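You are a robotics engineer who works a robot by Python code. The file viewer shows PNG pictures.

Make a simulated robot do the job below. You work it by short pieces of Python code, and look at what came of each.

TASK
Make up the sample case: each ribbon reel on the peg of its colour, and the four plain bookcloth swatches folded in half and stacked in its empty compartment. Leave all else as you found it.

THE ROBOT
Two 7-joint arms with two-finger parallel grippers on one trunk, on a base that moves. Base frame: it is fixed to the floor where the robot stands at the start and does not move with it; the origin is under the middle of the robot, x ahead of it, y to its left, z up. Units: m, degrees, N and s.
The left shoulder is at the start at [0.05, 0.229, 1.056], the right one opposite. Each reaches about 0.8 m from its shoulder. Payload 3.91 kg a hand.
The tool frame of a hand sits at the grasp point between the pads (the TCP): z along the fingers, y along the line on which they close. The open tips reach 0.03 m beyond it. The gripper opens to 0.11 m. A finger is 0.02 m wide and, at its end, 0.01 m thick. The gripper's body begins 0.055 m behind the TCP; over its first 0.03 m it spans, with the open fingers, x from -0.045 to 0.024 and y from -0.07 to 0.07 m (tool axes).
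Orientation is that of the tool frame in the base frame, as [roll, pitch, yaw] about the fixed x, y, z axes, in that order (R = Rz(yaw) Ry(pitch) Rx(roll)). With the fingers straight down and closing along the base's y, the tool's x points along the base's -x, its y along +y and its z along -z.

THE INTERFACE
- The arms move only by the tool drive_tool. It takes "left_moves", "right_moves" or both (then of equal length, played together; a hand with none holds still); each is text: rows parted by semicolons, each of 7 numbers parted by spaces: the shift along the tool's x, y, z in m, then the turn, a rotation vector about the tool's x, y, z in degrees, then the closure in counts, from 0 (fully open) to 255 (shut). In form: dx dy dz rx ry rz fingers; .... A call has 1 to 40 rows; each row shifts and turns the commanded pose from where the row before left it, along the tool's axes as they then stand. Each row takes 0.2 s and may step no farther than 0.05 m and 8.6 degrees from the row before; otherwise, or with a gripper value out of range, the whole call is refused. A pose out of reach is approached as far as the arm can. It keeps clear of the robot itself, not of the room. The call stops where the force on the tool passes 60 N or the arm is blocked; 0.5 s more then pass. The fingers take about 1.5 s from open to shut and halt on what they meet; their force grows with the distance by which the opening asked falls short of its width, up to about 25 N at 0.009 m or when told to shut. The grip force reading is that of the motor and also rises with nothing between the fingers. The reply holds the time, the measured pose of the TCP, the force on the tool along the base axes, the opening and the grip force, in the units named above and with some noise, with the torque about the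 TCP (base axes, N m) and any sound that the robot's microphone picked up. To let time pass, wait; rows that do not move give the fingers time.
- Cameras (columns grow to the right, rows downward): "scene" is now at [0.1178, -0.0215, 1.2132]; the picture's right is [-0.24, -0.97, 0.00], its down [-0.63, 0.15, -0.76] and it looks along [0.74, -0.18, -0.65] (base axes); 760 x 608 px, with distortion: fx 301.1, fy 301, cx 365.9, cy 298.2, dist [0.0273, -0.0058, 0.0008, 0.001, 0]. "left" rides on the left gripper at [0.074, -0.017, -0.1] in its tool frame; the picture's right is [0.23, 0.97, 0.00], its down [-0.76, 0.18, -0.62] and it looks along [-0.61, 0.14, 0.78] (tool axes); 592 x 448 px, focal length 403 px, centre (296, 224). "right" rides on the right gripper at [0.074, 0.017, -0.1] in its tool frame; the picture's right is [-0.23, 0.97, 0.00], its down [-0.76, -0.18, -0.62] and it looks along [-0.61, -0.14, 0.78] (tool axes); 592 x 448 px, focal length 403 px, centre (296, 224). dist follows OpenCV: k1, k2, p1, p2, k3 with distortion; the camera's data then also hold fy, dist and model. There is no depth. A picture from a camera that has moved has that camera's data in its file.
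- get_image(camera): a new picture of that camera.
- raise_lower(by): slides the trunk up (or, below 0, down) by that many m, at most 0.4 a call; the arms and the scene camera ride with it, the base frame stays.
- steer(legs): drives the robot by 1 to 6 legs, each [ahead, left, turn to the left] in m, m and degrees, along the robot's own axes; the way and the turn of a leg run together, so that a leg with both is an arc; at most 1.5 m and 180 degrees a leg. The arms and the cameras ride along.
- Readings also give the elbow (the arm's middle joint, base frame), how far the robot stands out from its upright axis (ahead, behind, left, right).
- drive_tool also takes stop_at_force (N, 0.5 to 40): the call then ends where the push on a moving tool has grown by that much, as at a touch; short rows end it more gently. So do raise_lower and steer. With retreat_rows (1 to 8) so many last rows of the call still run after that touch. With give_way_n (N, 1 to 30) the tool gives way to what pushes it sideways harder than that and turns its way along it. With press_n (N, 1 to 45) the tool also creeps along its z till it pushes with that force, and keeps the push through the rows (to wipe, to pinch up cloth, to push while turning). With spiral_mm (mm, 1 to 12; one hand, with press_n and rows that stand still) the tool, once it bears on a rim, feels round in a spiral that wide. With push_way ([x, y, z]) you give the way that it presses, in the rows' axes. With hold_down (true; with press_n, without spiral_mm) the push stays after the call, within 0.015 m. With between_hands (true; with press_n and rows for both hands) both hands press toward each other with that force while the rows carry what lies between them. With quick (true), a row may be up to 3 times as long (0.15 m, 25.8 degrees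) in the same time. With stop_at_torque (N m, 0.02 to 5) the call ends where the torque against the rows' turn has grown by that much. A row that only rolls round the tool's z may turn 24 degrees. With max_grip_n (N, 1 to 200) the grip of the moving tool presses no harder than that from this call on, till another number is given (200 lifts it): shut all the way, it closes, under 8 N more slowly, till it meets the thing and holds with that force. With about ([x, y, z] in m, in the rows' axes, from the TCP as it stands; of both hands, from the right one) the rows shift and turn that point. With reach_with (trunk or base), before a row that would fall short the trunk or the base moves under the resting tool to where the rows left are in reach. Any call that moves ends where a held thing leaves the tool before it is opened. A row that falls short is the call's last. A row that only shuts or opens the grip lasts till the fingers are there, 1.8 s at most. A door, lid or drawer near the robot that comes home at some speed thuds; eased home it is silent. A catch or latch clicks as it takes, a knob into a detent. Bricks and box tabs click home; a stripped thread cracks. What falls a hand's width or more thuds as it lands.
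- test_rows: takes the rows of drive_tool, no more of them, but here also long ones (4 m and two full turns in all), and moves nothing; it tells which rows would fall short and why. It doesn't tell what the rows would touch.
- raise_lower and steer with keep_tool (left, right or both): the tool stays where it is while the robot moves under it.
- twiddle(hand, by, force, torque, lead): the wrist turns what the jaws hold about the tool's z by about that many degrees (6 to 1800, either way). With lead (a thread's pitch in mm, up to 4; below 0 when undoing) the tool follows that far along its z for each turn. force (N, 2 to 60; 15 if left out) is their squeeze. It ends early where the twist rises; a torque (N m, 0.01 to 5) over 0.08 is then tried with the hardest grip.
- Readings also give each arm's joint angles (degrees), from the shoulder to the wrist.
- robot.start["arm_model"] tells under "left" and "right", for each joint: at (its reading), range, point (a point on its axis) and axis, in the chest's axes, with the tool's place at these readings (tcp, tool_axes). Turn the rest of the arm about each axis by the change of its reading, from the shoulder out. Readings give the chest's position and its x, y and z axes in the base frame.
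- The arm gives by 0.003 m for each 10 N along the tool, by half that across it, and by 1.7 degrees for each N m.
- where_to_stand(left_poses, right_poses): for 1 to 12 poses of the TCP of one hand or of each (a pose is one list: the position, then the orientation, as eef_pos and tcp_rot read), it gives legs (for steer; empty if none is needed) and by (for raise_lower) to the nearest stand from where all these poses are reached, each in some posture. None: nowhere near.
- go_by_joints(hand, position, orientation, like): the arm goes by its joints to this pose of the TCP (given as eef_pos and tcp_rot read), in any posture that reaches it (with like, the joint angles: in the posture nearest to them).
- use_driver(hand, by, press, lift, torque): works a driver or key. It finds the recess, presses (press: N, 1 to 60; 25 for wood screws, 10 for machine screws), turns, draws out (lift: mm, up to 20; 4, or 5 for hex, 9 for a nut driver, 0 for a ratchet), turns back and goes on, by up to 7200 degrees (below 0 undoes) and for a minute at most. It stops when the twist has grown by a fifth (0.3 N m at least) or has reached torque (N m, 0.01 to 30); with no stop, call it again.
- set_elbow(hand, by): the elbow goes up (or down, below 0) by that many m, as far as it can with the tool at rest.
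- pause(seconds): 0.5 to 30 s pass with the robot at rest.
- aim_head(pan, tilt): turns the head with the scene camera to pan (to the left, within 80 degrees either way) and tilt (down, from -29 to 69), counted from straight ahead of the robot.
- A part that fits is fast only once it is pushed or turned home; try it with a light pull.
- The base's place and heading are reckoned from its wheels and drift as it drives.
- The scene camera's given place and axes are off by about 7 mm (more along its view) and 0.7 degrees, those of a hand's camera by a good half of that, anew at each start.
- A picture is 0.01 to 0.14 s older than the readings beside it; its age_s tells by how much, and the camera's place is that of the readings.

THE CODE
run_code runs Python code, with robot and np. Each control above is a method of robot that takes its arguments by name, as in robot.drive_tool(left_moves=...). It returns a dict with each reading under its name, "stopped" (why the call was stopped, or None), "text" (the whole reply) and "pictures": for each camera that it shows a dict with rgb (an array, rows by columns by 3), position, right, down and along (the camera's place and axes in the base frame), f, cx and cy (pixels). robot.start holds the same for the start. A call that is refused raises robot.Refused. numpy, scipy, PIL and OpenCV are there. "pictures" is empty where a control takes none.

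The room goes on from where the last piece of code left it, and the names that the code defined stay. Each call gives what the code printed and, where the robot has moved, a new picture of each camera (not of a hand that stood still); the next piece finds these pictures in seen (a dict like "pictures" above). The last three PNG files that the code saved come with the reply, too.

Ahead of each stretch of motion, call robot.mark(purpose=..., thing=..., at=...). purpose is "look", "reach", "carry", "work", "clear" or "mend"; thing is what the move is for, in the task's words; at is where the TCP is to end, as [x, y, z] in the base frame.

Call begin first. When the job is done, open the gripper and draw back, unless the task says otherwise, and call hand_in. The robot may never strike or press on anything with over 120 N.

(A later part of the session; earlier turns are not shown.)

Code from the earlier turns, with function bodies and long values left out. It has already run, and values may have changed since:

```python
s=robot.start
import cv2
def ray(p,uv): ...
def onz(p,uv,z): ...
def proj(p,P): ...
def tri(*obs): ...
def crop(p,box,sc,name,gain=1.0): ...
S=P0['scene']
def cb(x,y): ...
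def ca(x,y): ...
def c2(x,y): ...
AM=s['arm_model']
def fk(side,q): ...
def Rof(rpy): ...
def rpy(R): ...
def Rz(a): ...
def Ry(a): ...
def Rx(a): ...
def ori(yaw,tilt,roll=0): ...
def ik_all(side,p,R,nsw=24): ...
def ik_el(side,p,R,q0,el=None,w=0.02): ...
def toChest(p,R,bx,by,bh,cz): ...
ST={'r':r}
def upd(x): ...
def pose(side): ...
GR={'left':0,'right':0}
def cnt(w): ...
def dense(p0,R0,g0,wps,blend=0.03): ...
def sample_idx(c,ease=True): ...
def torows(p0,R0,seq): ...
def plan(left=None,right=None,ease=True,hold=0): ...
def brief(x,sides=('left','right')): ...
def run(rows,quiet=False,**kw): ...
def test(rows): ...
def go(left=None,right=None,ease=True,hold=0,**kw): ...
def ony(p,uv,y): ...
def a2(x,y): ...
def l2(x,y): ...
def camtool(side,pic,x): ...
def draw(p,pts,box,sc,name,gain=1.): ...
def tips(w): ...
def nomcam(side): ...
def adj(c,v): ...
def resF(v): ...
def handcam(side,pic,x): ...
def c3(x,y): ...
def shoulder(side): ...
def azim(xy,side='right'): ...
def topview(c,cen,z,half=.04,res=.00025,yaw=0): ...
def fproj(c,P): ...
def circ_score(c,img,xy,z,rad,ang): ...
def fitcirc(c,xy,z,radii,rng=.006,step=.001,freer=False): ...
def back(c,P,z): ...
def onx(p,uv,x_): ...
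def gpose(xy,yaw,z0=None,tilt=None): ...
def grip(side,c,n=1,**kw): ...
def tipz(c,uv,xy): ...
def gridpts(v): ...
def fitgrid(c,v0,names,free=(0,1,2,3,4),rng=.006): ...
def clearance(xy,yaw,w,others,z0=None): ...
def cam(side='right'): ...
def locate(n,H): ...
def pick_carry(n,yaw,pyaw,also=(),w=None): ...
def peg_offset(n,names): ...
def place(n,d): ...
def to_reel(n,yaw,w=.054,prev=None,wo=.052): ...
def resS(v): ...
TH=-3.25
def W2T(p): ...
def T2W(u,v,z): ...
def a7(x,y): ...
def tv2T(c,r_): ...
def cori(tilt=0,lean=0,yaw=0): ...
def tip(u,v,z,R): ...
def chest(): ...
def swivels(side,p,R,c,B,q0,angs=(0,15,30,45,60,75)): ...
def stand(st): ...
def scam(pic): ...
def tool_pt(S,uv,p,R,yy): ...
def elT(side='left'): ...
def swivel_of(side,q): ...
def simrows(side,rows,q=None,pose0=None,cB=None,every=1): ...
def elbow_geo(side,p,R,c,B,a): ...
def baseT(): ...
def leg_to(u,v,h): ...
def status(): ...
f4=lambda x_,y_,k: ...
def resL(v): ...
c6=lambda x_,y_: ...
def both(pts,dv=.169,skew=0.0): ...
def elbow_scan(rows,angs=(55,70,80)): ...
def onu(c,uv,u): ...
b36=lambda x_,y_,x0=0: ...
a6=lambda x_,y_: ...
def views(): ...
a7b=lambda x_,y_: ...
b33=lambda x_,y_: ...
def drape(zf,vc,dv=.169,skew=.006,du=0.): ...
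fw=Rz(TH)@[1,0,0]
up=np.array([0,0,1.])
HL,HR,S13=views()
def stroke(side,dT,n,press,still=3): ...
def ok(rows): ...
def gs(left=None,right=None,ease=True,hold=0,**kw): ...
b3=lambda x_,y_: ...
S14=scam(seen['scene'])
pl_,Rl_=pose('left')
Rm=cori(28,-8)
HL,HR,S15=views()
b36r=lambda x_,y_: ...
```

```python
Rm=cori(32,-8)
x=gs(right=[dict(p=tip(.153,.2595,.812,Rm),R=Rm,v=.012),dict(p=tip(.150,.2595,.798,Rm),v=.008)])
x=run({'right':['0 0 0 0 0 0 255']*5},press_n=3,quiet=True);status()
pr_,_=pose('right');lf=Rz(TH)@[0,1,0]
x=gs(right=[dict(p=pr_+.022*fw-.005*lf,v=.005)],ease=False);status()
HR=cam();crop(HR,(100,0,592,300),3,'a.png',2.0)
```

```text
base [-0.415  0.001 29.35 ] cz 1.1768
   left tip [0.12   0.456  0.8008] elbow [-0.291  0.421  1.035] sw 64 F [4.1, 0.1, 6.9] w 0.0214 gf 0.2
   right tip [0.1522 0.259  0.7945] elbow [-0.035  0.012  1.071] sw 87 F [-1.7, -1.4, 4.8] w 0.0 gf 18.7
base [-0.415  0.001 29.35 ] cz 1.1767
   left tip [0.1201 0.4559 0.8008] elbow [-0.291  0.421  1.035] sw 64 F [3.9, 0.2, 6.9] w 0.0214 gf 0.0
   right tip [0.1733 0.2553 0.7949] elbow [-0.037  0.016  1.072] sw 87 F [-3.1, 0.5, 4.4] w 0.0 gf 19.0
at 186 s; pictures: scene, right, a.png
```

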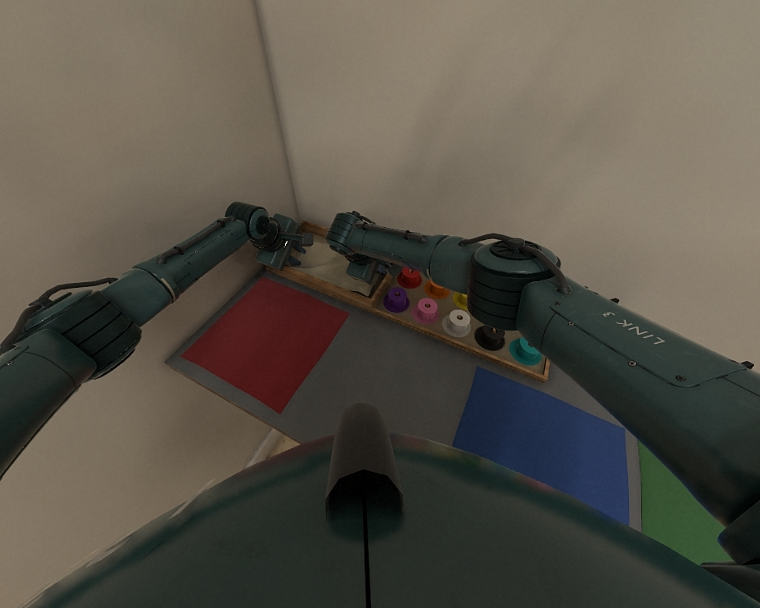

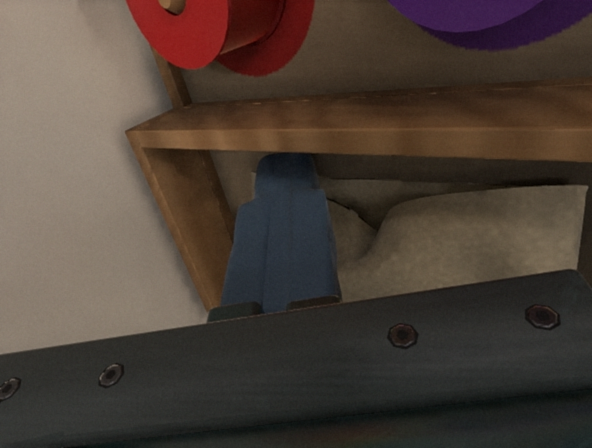

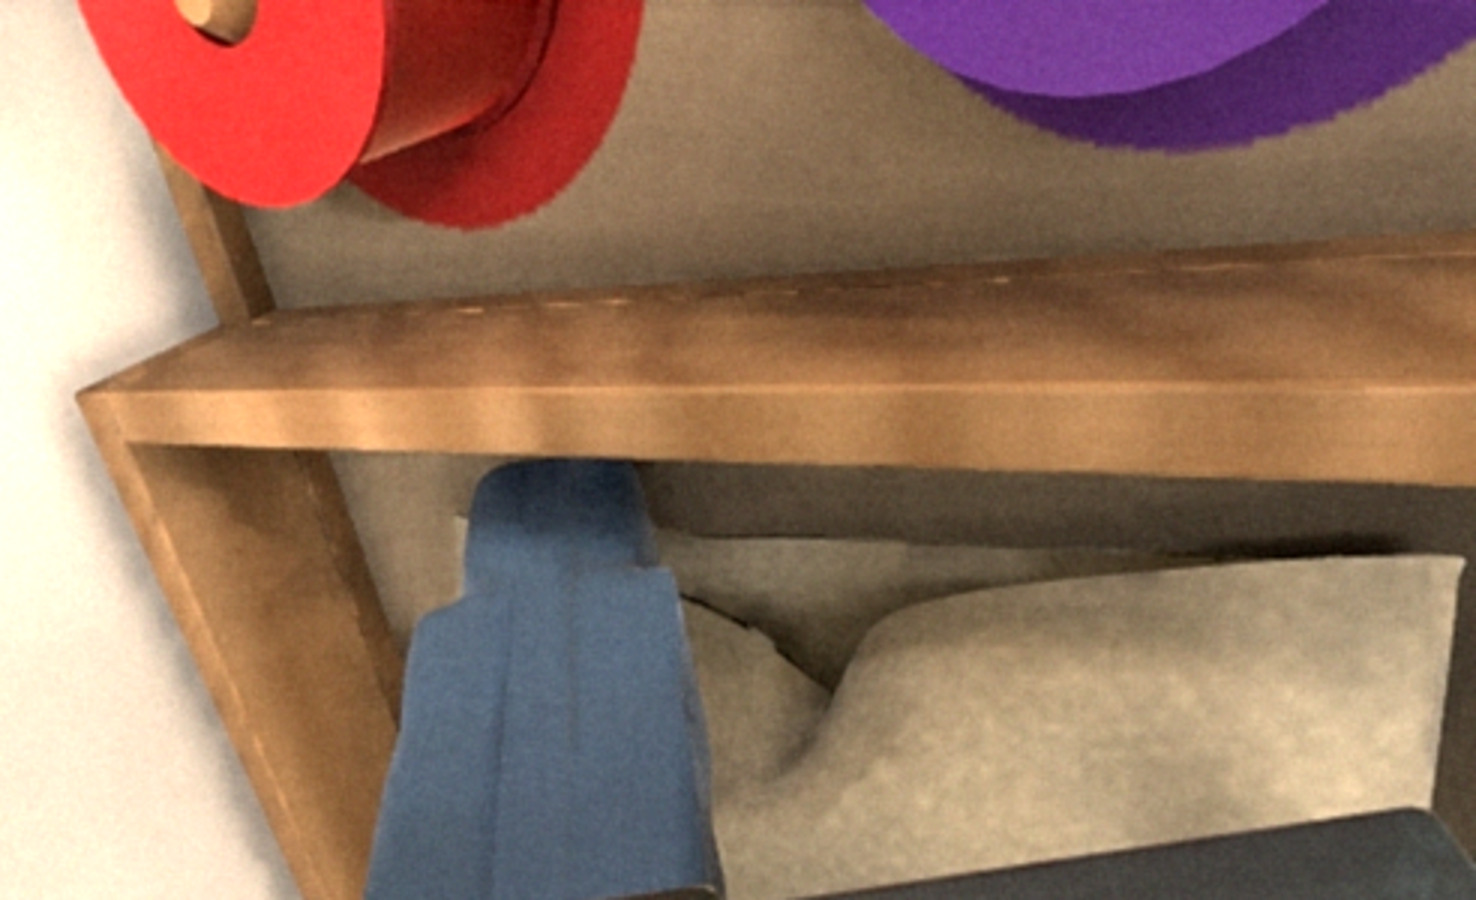

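```python
b3r=lambda x_,y_:(100+x_/3-.33,y_/3-.33)
for nm,q,z in(('bot corner',(455,517),.789),('bot edge',(900,542),.789),('crease end',(1463,558),.793),('crease end',(1463,558),.80),('crease',(1432,810),.797),('top edge',(682,597),.791),('top edge',(832,692),.791),('hump',(900,610),.80)): print(nm,W2T(onz(HR,b3r(*q),z)))
pr_,_=pose('right')
x=gs(right=[dict(p=pr_+.010*fw-.001*lf,v=.005,b=0),dict(p=pr_+.004*fw+.014*lf+.028*up,v=.012)],ease=False);status()
HR=cam();crop(HR,(100,0,592,300),3,'a.png',2.0)
```

```text
bot corner [0.1983 0.2586 0.789 ]
bot edge [0.1318 0.2578 0.789 ]
crease end [0.0809 0.2536 0.793 ]
crease end [0.0809 0.25   0.8   ]
crease [0.0803 0.2771 0.797 ]
top edge [0.1609 0.2667 0.791 ]
top edge [0.1417 0.2781 0.791 ]
hump [0.1277 0.2598 0.8   ]
base [-0.415  0.001 29.35 ] cz 1.1767
   left tip [0.1201 0.456  0.8008] elbow [-0.291  0.421  1.035] sw 64 F [3.2, -0.2, 7.5] w 0.0214 gf 0.2
   right tip [0.1789 0.2676 0.8205] elbow [-0.044  0.03   1.085] sw 86 F [1.0, -0.5, -1.1] w 0.0 gf 19.3
at 187 s; pictures: scene, right, a.png
```

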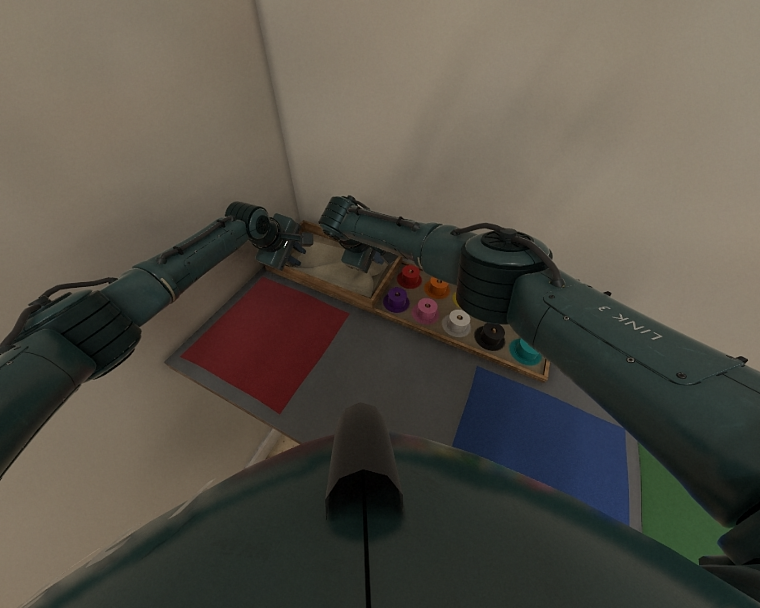

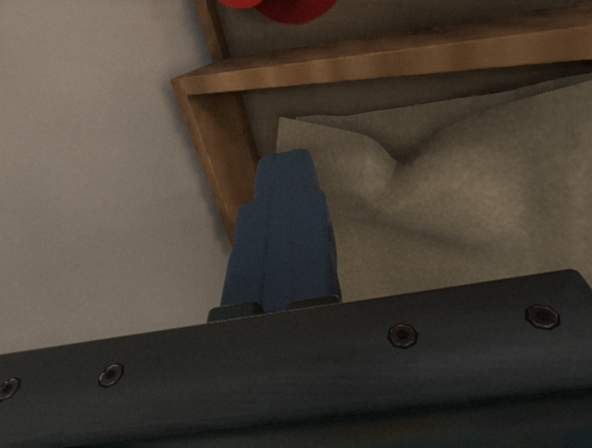

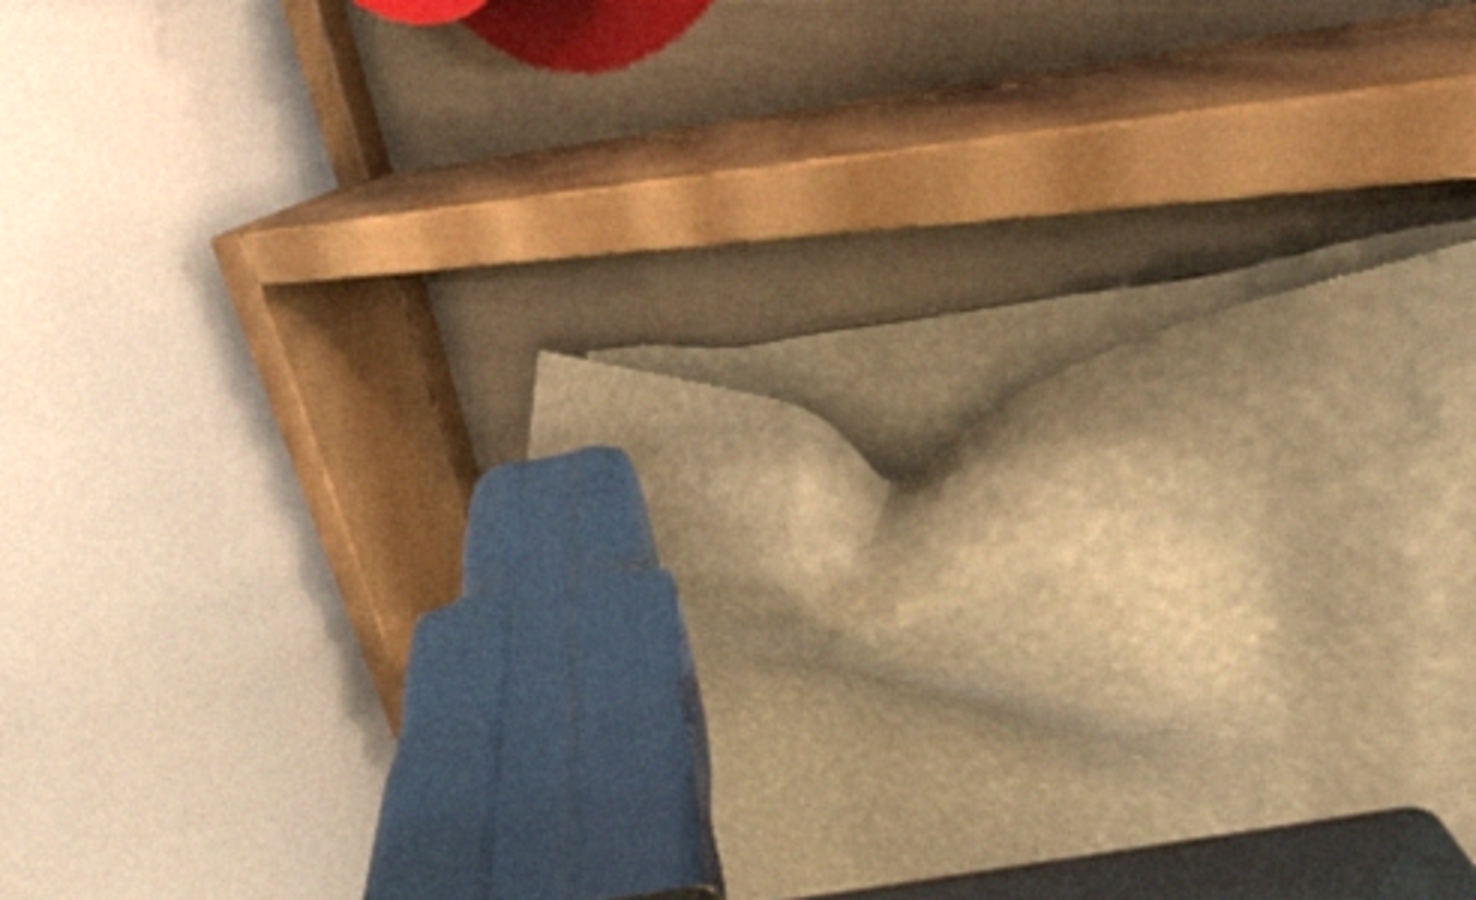

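```python
Rm=cori(34,-8)
x=gs(right=[dict(p=tip(.184,.268,.805,Rm),R=Rm,v=.012),dict(p=tip(.184,.268,.7965,Rm),v=.005)]);status()
pr_,_=pose('right')
if ST['r']['right_ft_force'][2]<0.3:
    x=gs(right=[dict(p=pr_-.0013*up)]);status();pr_,_=pose('right')
x=gs(right=[dict(p=pr_+.007*fw-.009*lf,v=.004)],ease=False);status()
pr_,Rr_=pose('right');pl_,Rl_=pose('left')
robot.mark(purpose="clear",thing="cream bookcloth swatch",at=[float(a) for a in tip(.12,.28,.88,cori(25))])
R=cori(25)
x=gs(left=[dict(p=pl_+.025*up,v=.015,b=.012),dict(p=tip(.135,.45,.885,R),R=R,g=cnt(.034))],right=[dict(p=pr_+.025*up,v=.015,b=.012),dict(p=tip(.13,.275,.885,R),R=R,g=cnt(.034))]);status()
HL,HR,S16=views();crop(S16,(255,190,415,330),7,'a.png',2.2)
```

```text
base [-0.415  0.001 29.35 ] cz 1.1767
   left tip [0.12   0.456  0.8008] elbow [-0.291  0.421  1.035] sw 64 F [2.7, -0.2, 7.5] w 0.0214 gf 0.1
   right tip [0.184  0.2676 0.7965] elbow [-0.063  0.043  1.073] sw 86 F [1.1, -0.8, -0.4] w 0.0 gf 18.9
base [-0.415  0.001 29.35 ] cz 1.1768
   left tip [0.12   0.4559 0.8008] elbow [-0.291  0.421  1.035] sw 64 F [2.7, 0.2, 7.1] w 0.0214 gf 0.0
   right tip [0.1848 0.2679 0.7961] elbow [-0.065  0.043  1.072] sw 86 F [0.4, -0.9, 2.9] w 0.0 gf 19.8
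base [-0.415  0.001 29.35 ] cz 1.1767
   left tip [0.1199 0.4559 0.8008] elbow [-0.291  0.421  1.035] sw 64 F [2.9, 0.1, 7.3] w 0.0214 gf 0.0
   right tip [0.1911 0.2602 0.796 ] elbow [-0.053  0.032  1.072] sw 86 F [-0.8, 1.0, 2.6] w 0.0 gf 19.6
base [-0.415  0.001 29.35 ] cz 1.1767
   left tip [0.1339 0.451  0.8805] elbow [-0.257  0.412  1.085] sw 62 F [1.7, 0.6, 1.5] w 0.0324 gf 0.0
   right tip [0.1305 0.2739 0.8837] elbow [ 0.004 -0.022  1.112] sw 83 F [0.9, -0.9, -0.8] w 0.0345 gf 0.0
at 192 s; pictures: scene, right, left, a.png
```

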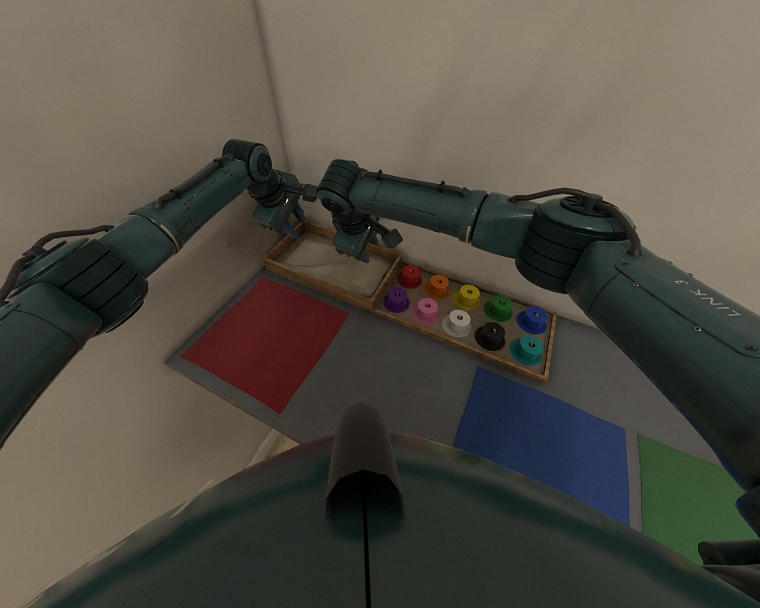

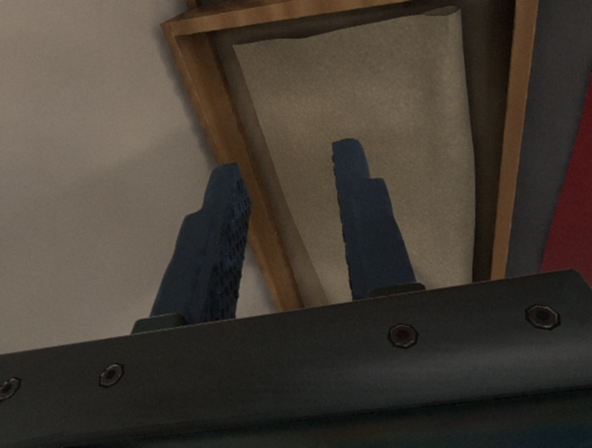

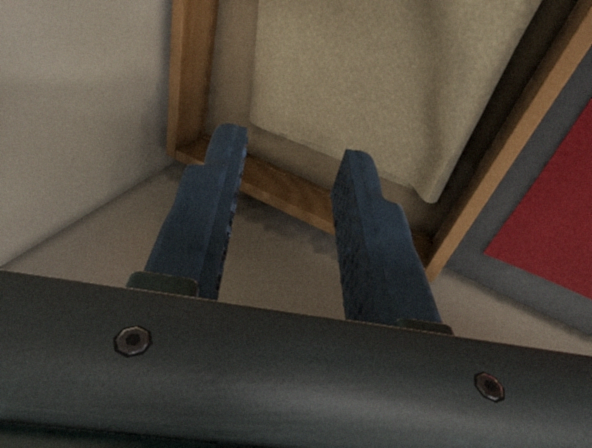

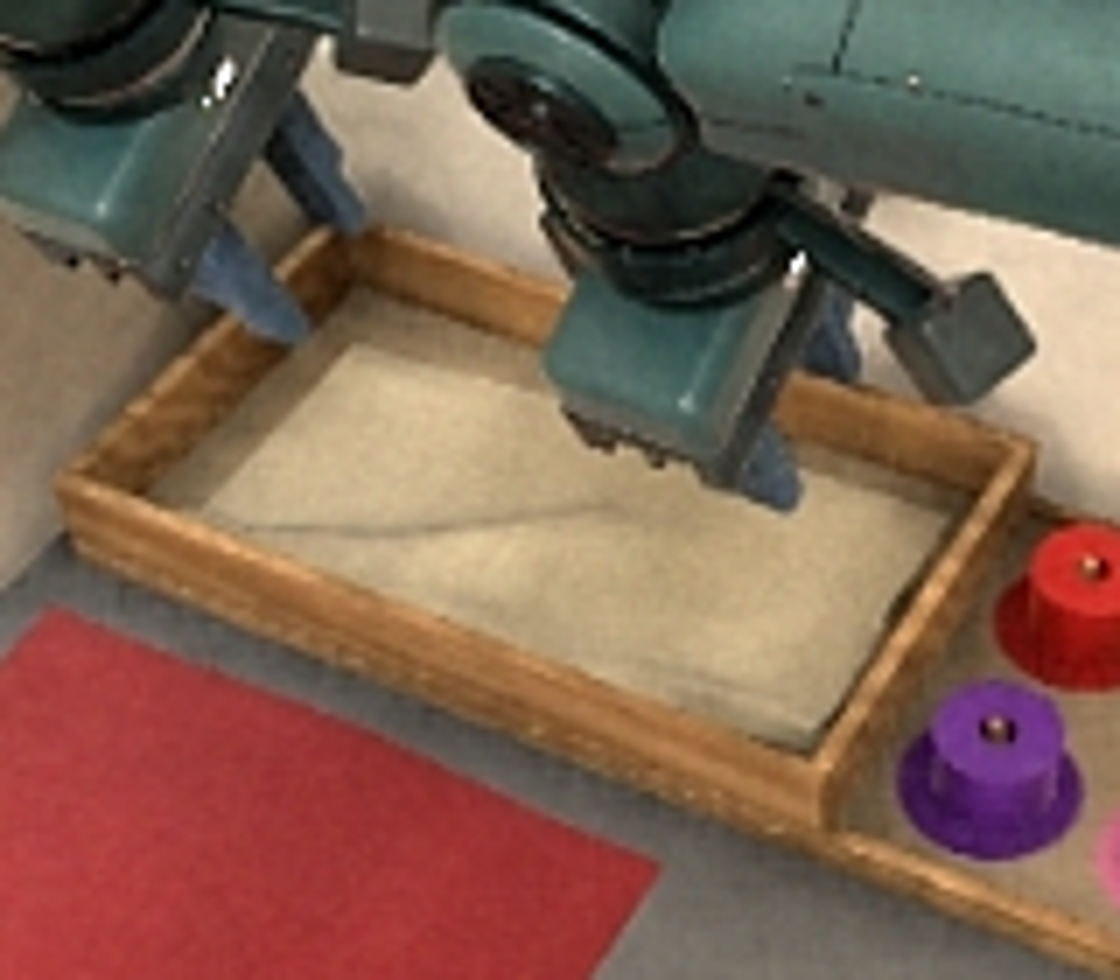

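```python
t,Rq,pts,axs=fk('right',AM['right']['at']);c0=np.array(s['chest position'])
o_,d_=ray(S,(400+543/3.5,100+347/3.5));a_=axs[5];w_=pts[5]+c0
M=np.stack([d_,-a_],1);sol=np.linalg.lstsq(M,w_-o_,rcond=None)[0];print('hub along axis',sol[1],'miss',np.linalg.norm(o_+d_*sol[0]-w_-a_*sol[1]))
print('left frame: red FL',W2T(onz(HL,(484,256),.781)),'wall corner',[onu(HL,q,.236) for q in((150,178),(60,232),(2,266))])
print('cream: L',[W2T(onz(HL,q,.791))[:2] for q in((251,123),(432,203))],'R',[W2T(onz(HR,q,.791))[:2] for q in((233,45),(462,8),(330,303),(472,280))])
for st in[(-.415,0,29.3,1.177),(-.46,-.02,30,1.177),(-.47,-.01,29.3,1.177)]:
    c_,B_=stand(st);print(st)
    for nm,u,z,t,vl in(('red',-.095,.78,0,.47),('red hover',-.095,.84,0,.47),('red up',-.05,.93,0,.46),('fwd',.05,.95,15,.45),('slid .1',-.095,.78,0,.38),('slid .2',-.095,.78,0,.28),('slid .2 up',-.03,.94,15,.28)):
        R=cori(t);Dr,_=elbow_geo('right',tip(u,vl-.17,z,R),R,c_,B_,60);E=[elbow_geo('left',tip(u,vl,z,R),R,c_,B_,a) for a in(62,70)]
        print('   %-10s DR %.3f DL %.3f'%(nm,Dr,E[0][0]),[round(float(e[1][1]),3) for e in E])
```

```text
hub along axis 0.05083076763139196 miss 0.0022714385310267627
left frame: red FL [0.0367 0.5141 0.781 ] wall corner [array([0.236 , 0.5303, 0.8304]), array([0.236 , 0.531 , 0.8951]), array([0.236 , 0.5309, 0.9246])]
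cream: L [array([0.1941, 0.4892]), array([0.0779, 0.4905])] R [array([0.2063, 0.2498]), array([0.0824, 0.2465]), array([0.1879, 0.4749]), array([0.0725, 0.4166])]
(-0.415, 0, 29.3, 1.177)
   red        DR 0.533 DL 0.493 [0.469, 0.482]
   red hover  DR 0.516 DL 0.474 [0.482, 0.495]
   red up     DR 0.511 DL 0.494 [0.482, 0.492]
   fwd        DR 0.521 DL 0.528 [0.462, 0.47]
   slid .1    DR 0.455 DL 0.454 [0.458, 0.472]
   slid .2    DR 0.374 DL 0.431 [0.437, 0.45]
   slid .2 up DR 0.334 DL 0.401 [0.454, 0.467]
(-0.46, -0.02, 30, 1.177)
   red        DR 0.564 DL 0.541 [0.435, 0.445]
   red hover  DR 0.548 DL 0.524 [0.449, 0.459]
   red up     DR 0.546 DL 0.546 [0.44, 0.447]
   fwd        DR 0.558 DL 0.580 [0.406, 0.411]
   slid .1    DR 0.487 DL 0.503 [0.425, 0.437]
   slid .2    DR 0.408 DL 0.477 [0.403, 0.415]
   slid .2 up DR 0.373 DL 0.451 [0.421, 0.433]
(-0.47, -0.01, 29.3, 1.177)
   red        DR 0.561 DL 0.542 [0.442, 0.452]
   red hover  DR 0.545 DL 0.525 [0.456, 0.466]
   red up     DR 0.544 DL 0.548 [0.445, 0.453]
   fwd        DR 0.558 DL 0.582 [0.41, 0.415]
   slid .1    DR 0.485 DL 0.505 [0.431, 0.443]
   slid .2    DR 0.408 DL 0.482 [0.407, 0.419]
   slid .2 up DR 0.373 DL 0.457 [0.425, 0.436]
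at 192 s; pictures: none, as the robot has not moved
```

```python
robot.mark(purpose="reach",thing="red bookcloth swatch",at=[float(a) for a in tip(-.095,.47,.78,cori())])
x=upd(robot.steer(legs=[leg_to(-.462,-.022,29.8)]));status()
RLl=cori(0,3);R=cori()
wl=[dict(p=tip(-.02,.445,.868,cori(8,2)),R=cori(8,2),v=.032),dict(p=tip(-.092,.462,.835,RLl),R=RLl,v=.025)]
wr=[dict(p=tip(-.02,.28,.868,cori(8)),R=cori(8),v=.032),dict(p=tip(-.098,.298,.835,R),R=R,v=.025)]
rows=plan(wl,wr);elbow_scan(rows,(62,66,70))
x=gs(wl,wr);status()
```

```text
base [-0.463 -0.022 30.25 ] cz 1.1769
   left tip [0.0824 0.4325 0.8806] elbow [-0.308  0.391  1.084] sw 62 F [1.7, 0.5, 1.6] w 0.0324 gf 0.1
   right tip [0.0806 0.2554 0.8836] elbow [-0.044 -0.042  1.112] sw 83 F [0.8, -0.5, -1.1] w 0.0345 gf 0.1
left D 0.523 0.579 ('elbow v max', array([0.441, 0.446, 0.451]))
right D 0.546 0.55 
base [-0.463 -0.022 30.25 ] cz 1.1776
   left tip [-0.0921  0.4622  0.8348] elbow [-0.392  0.451  1.065] sw 71 F [2.0, 1.9, 1.9] w 0.0324 gf 0.0
   right tip [-0.0982  0.2984  0.8347] elbow [-0.089 -0.002  1.067] sw 68 F [0.9, -1.2, -0.5] w 0.0345 gf 0.1
at 195 s; pictures: scene, right, left
```

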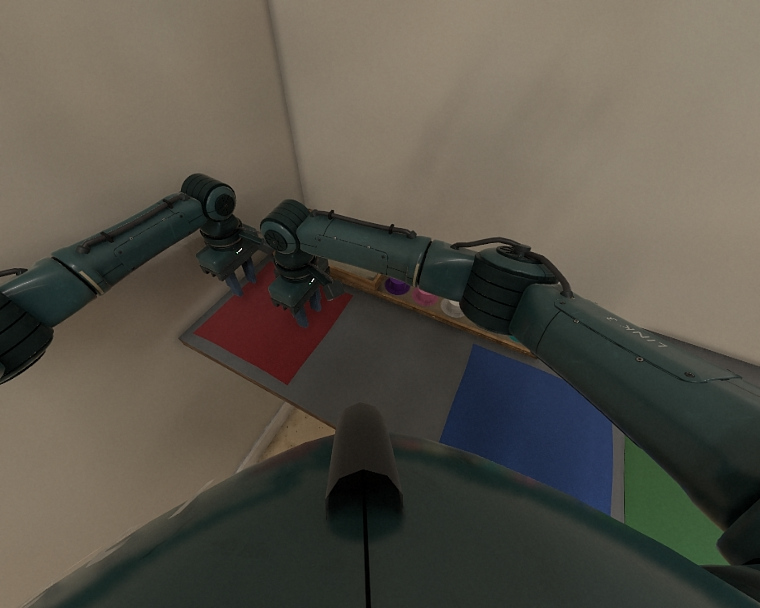

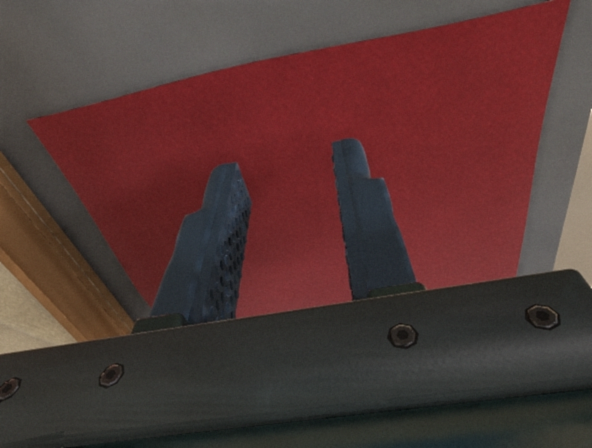

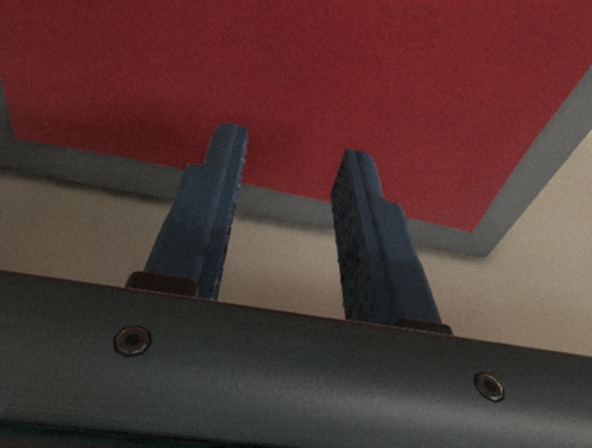

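```python
HL,HR,S17=views()
ZC={'left':.7825,'right':.781}
LF,LN=[W2T(onz(HL,q,ZC['left'])) for q in((14.5,138.5),(472,232))];RF,RN=[W2T(onz(HR,q,ZC['right'])) for q in((26.5,121.5),(569.5,-2))]
print(LF,LN,RF,RN)
print('L near edge',W2T(onz(HL,(590,63),ZC['left'])),'L far',W2T(onz(HL,(1,80),ZC['left'])),'L side mid',W2T(onz(HL,(290,194),ZC['left'])),'table end',W2T(onz(HL,(487,257),ZC['left'])),W2T(onz(HL,(60,178),ZC['left'])))
print('R near edge',W2T(onz(HR,(516,275),ZC['right'])),W2T(onz(HR,(545,110),ZC['right'])),'R far',W2T(onz(HR,(150,303),ZC['right'])),W2T(onz(HR,(70,188),ZC['right'])),'side mid',W2T(onz(HR,(280,57),ZC['right'])))
x=ST['r'];print(x['left_wrist_torque'],x['right_wrist_torque'])
```

```text
[0.0344 0.5129 0.7825] [-0.2108  0.5172  0.7825] [0.0277 0.2723 0.781 ] [-0.2205  0.2749  0.781 ]
L near edge [-0.2098  0.4183  0.7825] L far [0.0336 0.4833 0.7825] L side mid [-0.1024  0.5147  0.7825] table end [-0.2302  0.5339  0.7825] [0.0164 0.5324 0.7825]
R near edge [-0.2164  0.4381  0.781 ] [-0.2179  0.323   0.781 ] R far [0.0287 0.4098 0.781 ] [0.0289 0.3118 0.781 ] side mid [-0.1003  0.2708  0.781 ]
[-0.26, 0.25, 0.03] [0.15, 0.1, -0.03]
at 195 s; pictures: none, as the robot has not moved
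```

```python
def ft(side): x=ST['r'];return Rz(TH).T@np.array(x[side+'_ft_force']),Rz(TH).T@np.array(x[side+'_wrist_torque'])
def set_down(PL,PR,RL_,RR_,press=12,n=5):
    global Z0
    gs([dict(p=tip(*PL,.808,RL_),R=RL_,v=.02,b=.01),dict(p=tip(*PL,.7865,RL_),v=.012)],[dict(p=tip(*PR,.808,RR_),R=RR_,v=.02,b=.01),dict(p=tip(*PR,.7845,RR_),v=.012)])
    Z0={k:ft(k) for k in('left','right')}
    run({k:['0 0 0 0 0 0 %d'%GR[k]]*n for k in('left','right')},press_n=press,quiet=True);status();balance()
def balance():
    for k in('left','right'):
        F,T=ft(k);F=F-Z0[k][0];T=T-Z0[k][1];Tt=T-np.cross([0,0,-.03],F)
        print(k,'dF',F.round(1),'centre of push from the tip middle (u,v) mm',(np.array([-Tt[1],Tt[0]])/max(F[2],.5)*1000).round(1))
set_down((-.088,.472),(-.0955,.306),RLl,cori())
```

```text
base [-0.463 -0.022 30.35 ] cz 1.177
   left tip [-0.0881  0.4714  0.7809] elbow [-0.383  0.437  1.044] sw 71 F [-0.9, 0.3, 10.9] w 0.0324 gf 0.1
   right tip [-0.0947  0.3059  0.781 ] elbow [-0.11   0.011  1.052] sw 70 F [2.1, -3.3, 11.8] w 0.0343 gf 0.0
left dF [-2.8 -1.8  9. ] centre of push from the tip middle (u,v) mm [ 7.9 -7.6]
right dF [ 1.7 -2.1 12.5] centre of push from the tip middle (u,v) mm [-12.6  -1.8]
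at 198 s; pictures: scene, right, left
```

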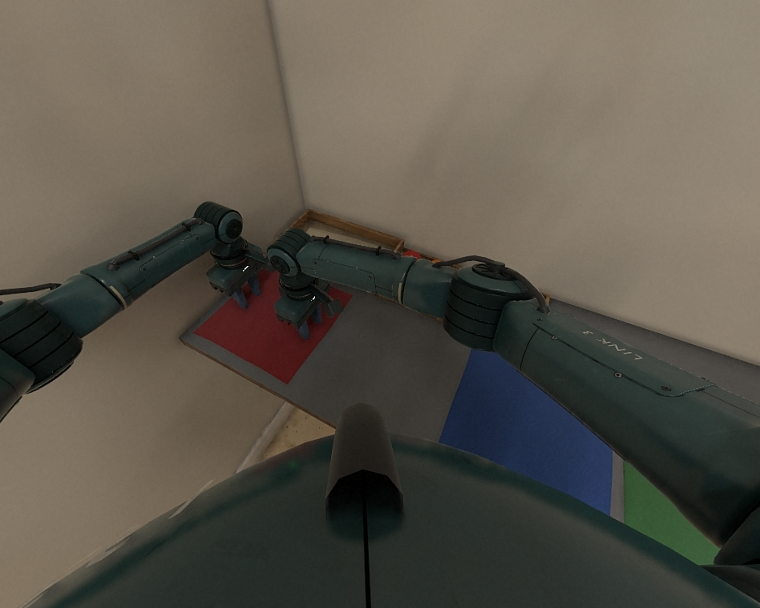

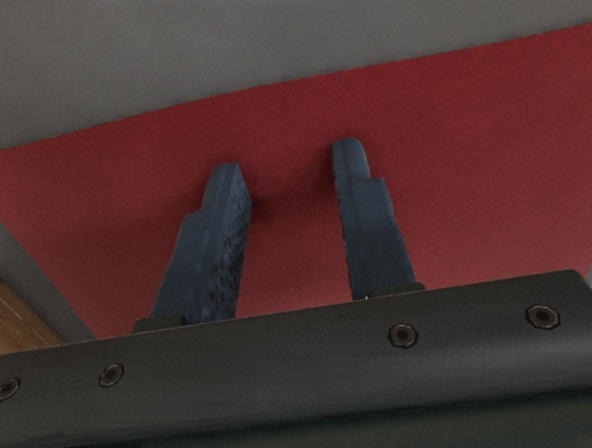

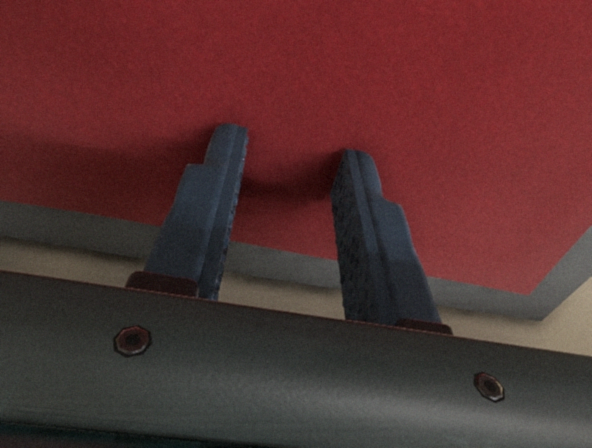

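```python
def pinch(name,press=12):
    rows={}
    for k in('left','right'):
        F,T=ft(k);F=F-Z0[k][0];T=T-Z0[k][1];Tt=T-np.cross([0,0,-.03],F)
        rows[k]=['0 0 0 %.2f 0 0 %d'%(np.clip(-Tt[1]*1.7,-.5,.5),GR[k]),'0 0 0 0 0 0 255']
    print(rows)
    robot.mark(purpose="work",thing=name+" bookcloth swatch",at=[float(a) for a in pose('right')[0]])
    run(rows,press_n=press,quiet=True);status();balance()
pinch('red')
HL,HR,S18=views();crop(np.hstack([HL['rgb'][:300,120:470],HR['rgb'][:300,120:470]]),(0,0,700,300),2.2,'a.png',1.8)
```

```text
{'left': ['0 0 0 0.12 0 0 176', '0 0 0 0 0 0 255'], 'right': ['0 0 0 -0.27 0 0 176', '0 0 0 0 0 0 255']}
base [-0.463 -0.022 30.25 ] cz 1.1768
   left tip [-0.0877  0.4718  0.7809] elbow [-0.386  0.438  1.044] sw 71 F [0.5, 1.6, 11.8] w 0.0041 gf 3.4
   right tip [-0.0958  0.307   0.781 ] elbow [-0.111  0.011  1.051] sw 69 F [1.6, -1.5, 11.9] w 0.0032 gf 2.4
left dF [-1.5 -0.4  9.9] centre of push from the tip middle (u,v) mm [-2.2 -5.3]
right dF [ 1.1 -0.3 12.6] centre of push from the tip middle (u,v) mm [-4.  -3.2]
at 203 s; pictures: scene, right, left, a.png
```

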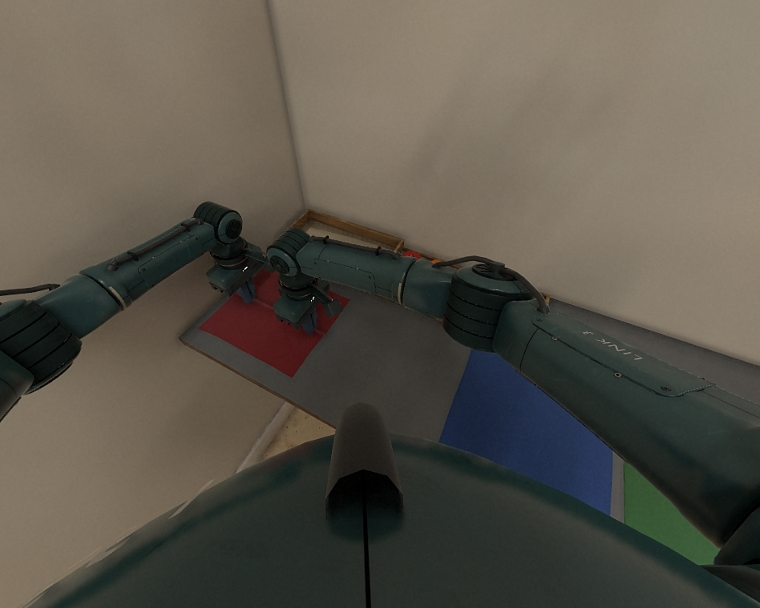

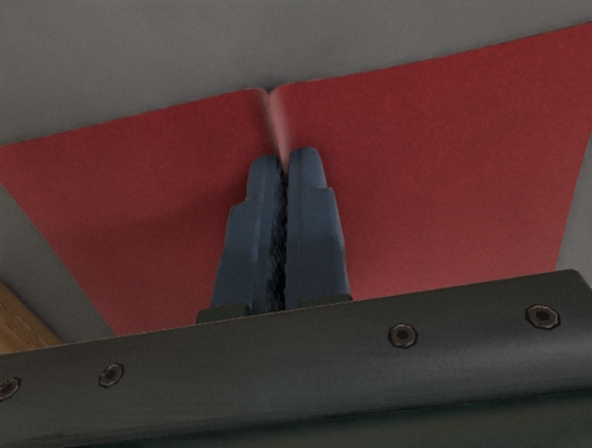

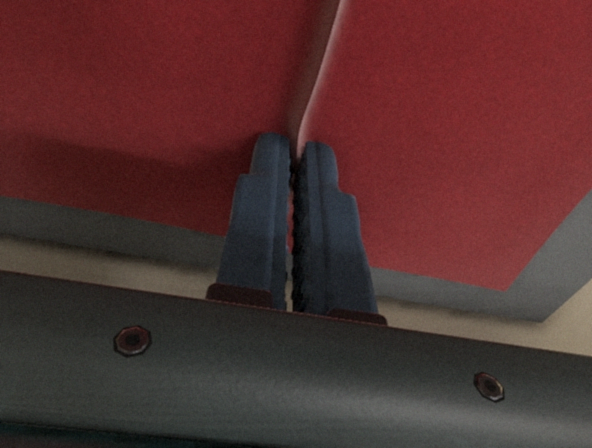

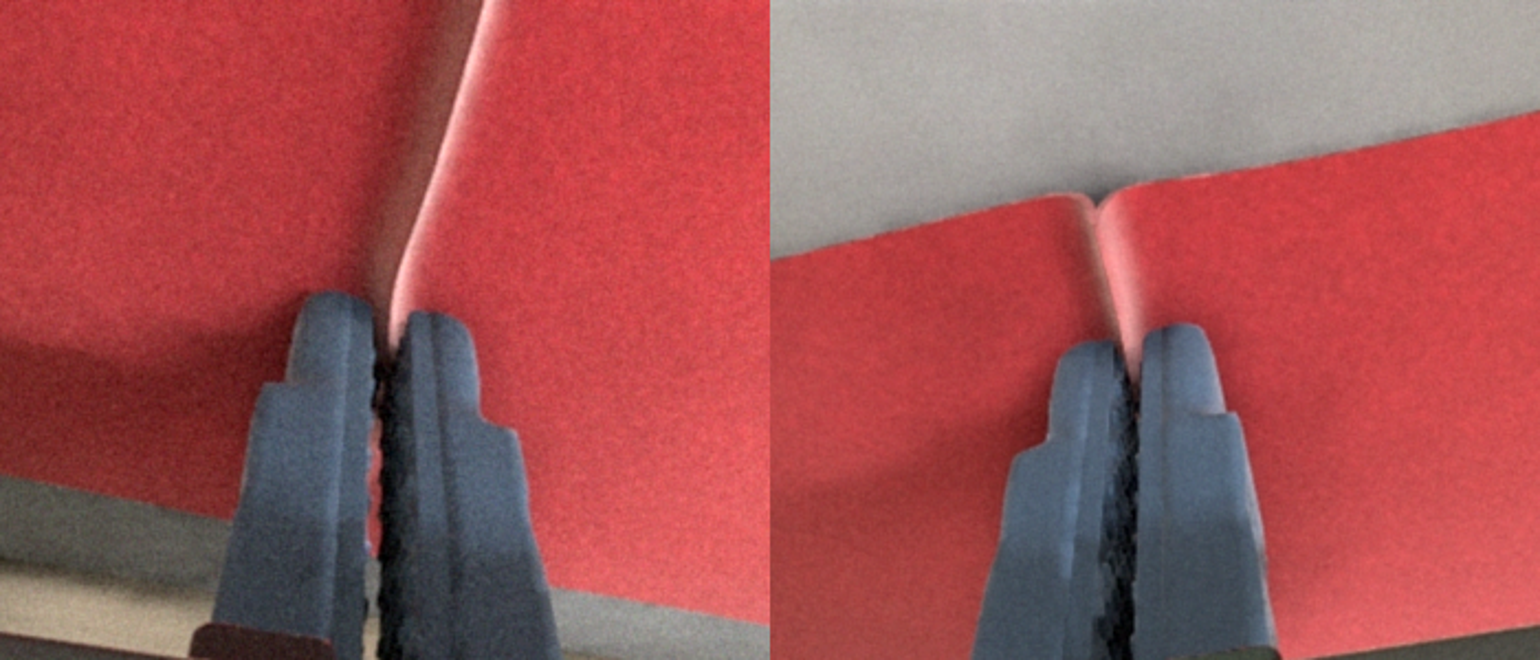

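```python
uL=W2T(pose('left')[0])[0];uR=W2T(pose('right')[0])[0]
print('L near',uL-W2T(onz(HL,(505,292),ZC['left']))[0],'R near',uR-W2T(onz(HR,(556,268),ZC['right']))[0],uR-W2T(onz(HR,(591,115),ZC['right']))[0],'R far',W2T(onz(HR,(115,333),ZC['right']))[0]-uR,W2T(onz(HR,(2,158),ZC['right']))[0]-uR)
dvr=.1648
w=both([(-.082,.388,.85,0,dict(v=.022)),(-.02,.378,.935,4,dict(v=.028)),(.075,.353,.955,20,dict(v=.028))],dv=dvr,skew=.008)
w['left'][0]['R']=cori(0,3);w['left'][0]['p']=tip(-.078,.388+dvr/2,.85,cori(0,3));w['left'][1]['R']=cori(4,2);w['left'][1]['p']=tip(-.016,.378+dvr/2,.935,cori(4,2))
rows=plan(**w);elbow_scan(rows,(66,71,76))
robot.mark(purpose="work",thing="red bookcloth swatch",at=[float(a) for a in w['right'][-1]['p']])
x=gs(**w);status()
HL,HR,S19=views();crop(S19,(230,150,430,320),6,'a.png',2.0)
```

```text
L near 0.10874594010352173 R near 0.1078769483113841 0.10686461602287851 R far 0.11284295717183529 0.10081526013244062
left D 0.54 0.59 ('elbow v max', array([0.439, 0.444, 0.449]))
right D 0.557 0.572 
base [-0.463 -0.022 30.35 ] cz 1.1777
   left tip [0.0794 0.4358 0.9478] elbow [-0.29   0.384  1.126] sw 61 F [1.7, 0.3, 1.7] w 0.0021 gf 24.9
   right tip [0.0726 0.2705 0.948 ] elbow [-0.049 -0.025  1.145] sw 80 F [0.4, -0.8, -0.8] w 0.0021 gf 24.7
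at 208 s; pictures: scene, right, left, a.png
```

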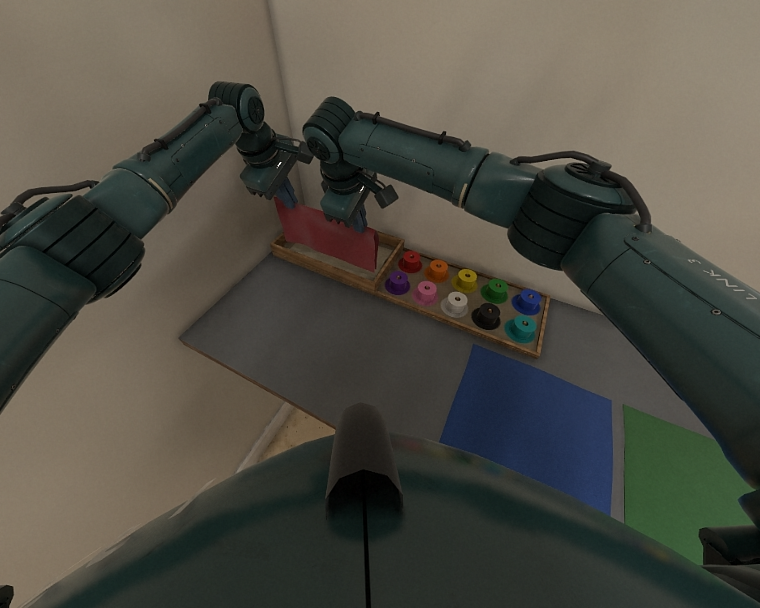

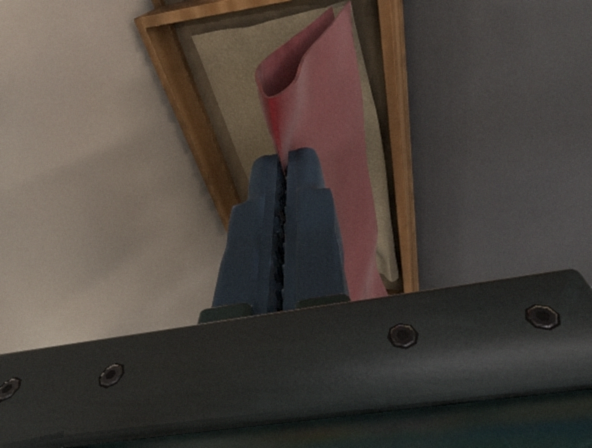

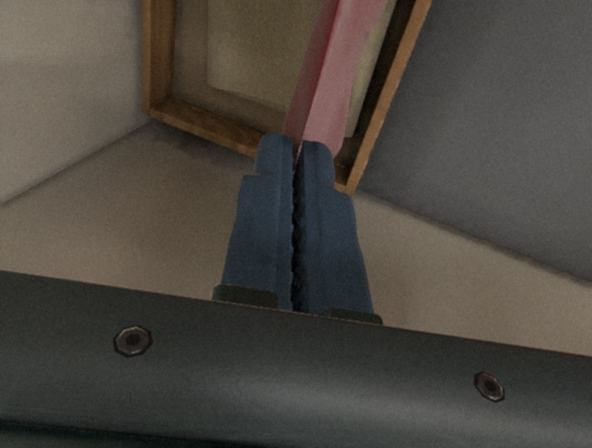

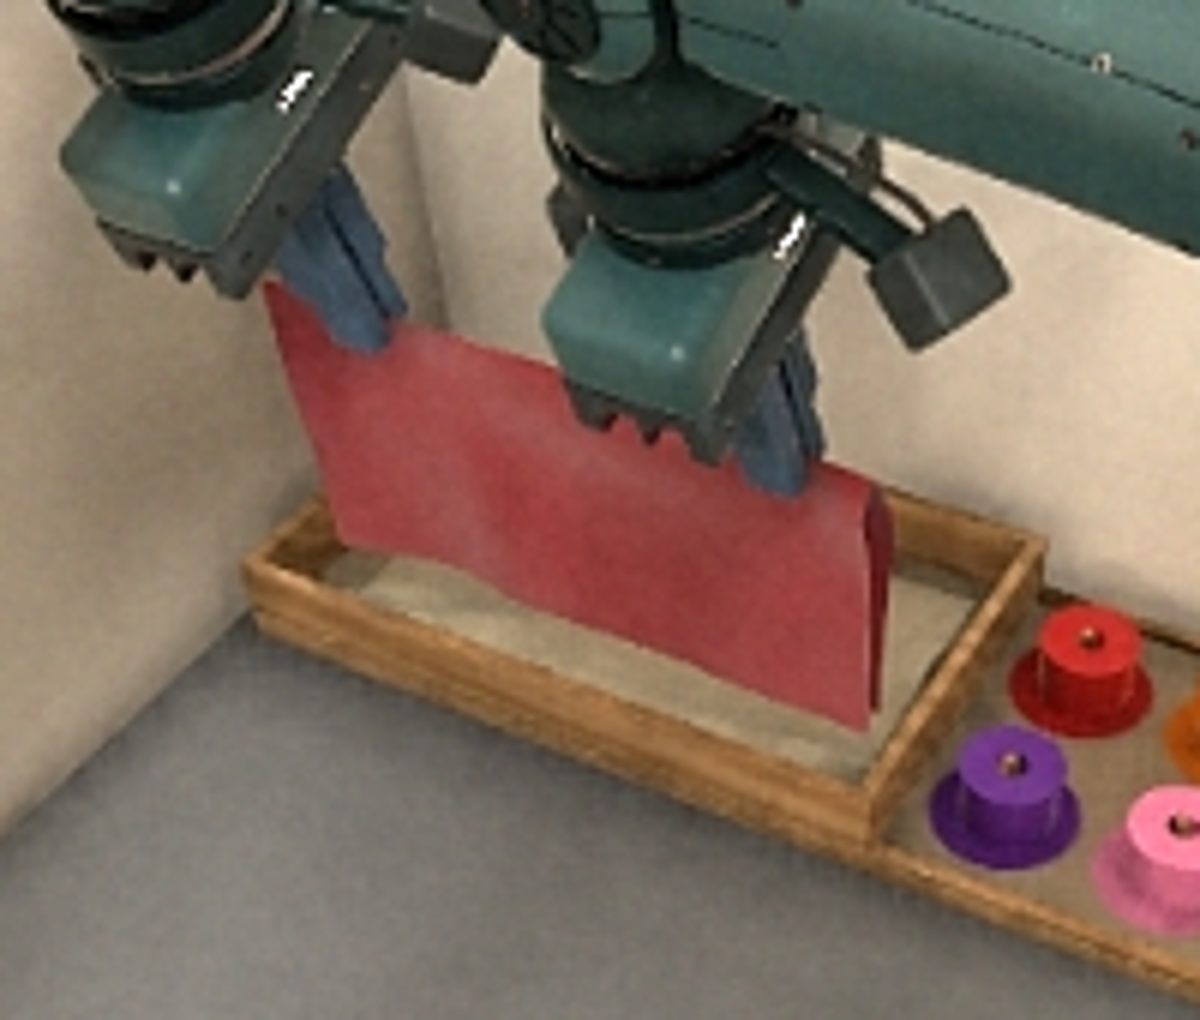

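```python
robot.mark(purpose="carry",thing="red bookcloth swatch",at=[float(a) for a in tip(.092,.29,.804,cori(20))])
x=upd(robot.steer(legs=[leg_to(-.413,0,29.3)]));status()
HL,HR,S20=views()
crop(np.hstack([HL['rgb'][:300,60:480],HR['rgb'][:300,60:480]]),(0,0,840,300),1.9,'a.png',1.9)
```

```text
base [-0.425 -0.006 29.05 ] cz 1.1776
   left tip [0.127  0.4445 0.9471] elbow [-0.242  0.397  1.128] sw 61 F [1.6, 0.2, 1.6] w 0.0021 gf 25.6
   right tip [0.1177 0.2792 0.9471] elbow [-0.008 -0.014  1.144] sw 80 F [0.7, -0.3, -0.7] w 0.0021 gf 24.8
at 211 s; pictures: scene, right, left, a.png
```

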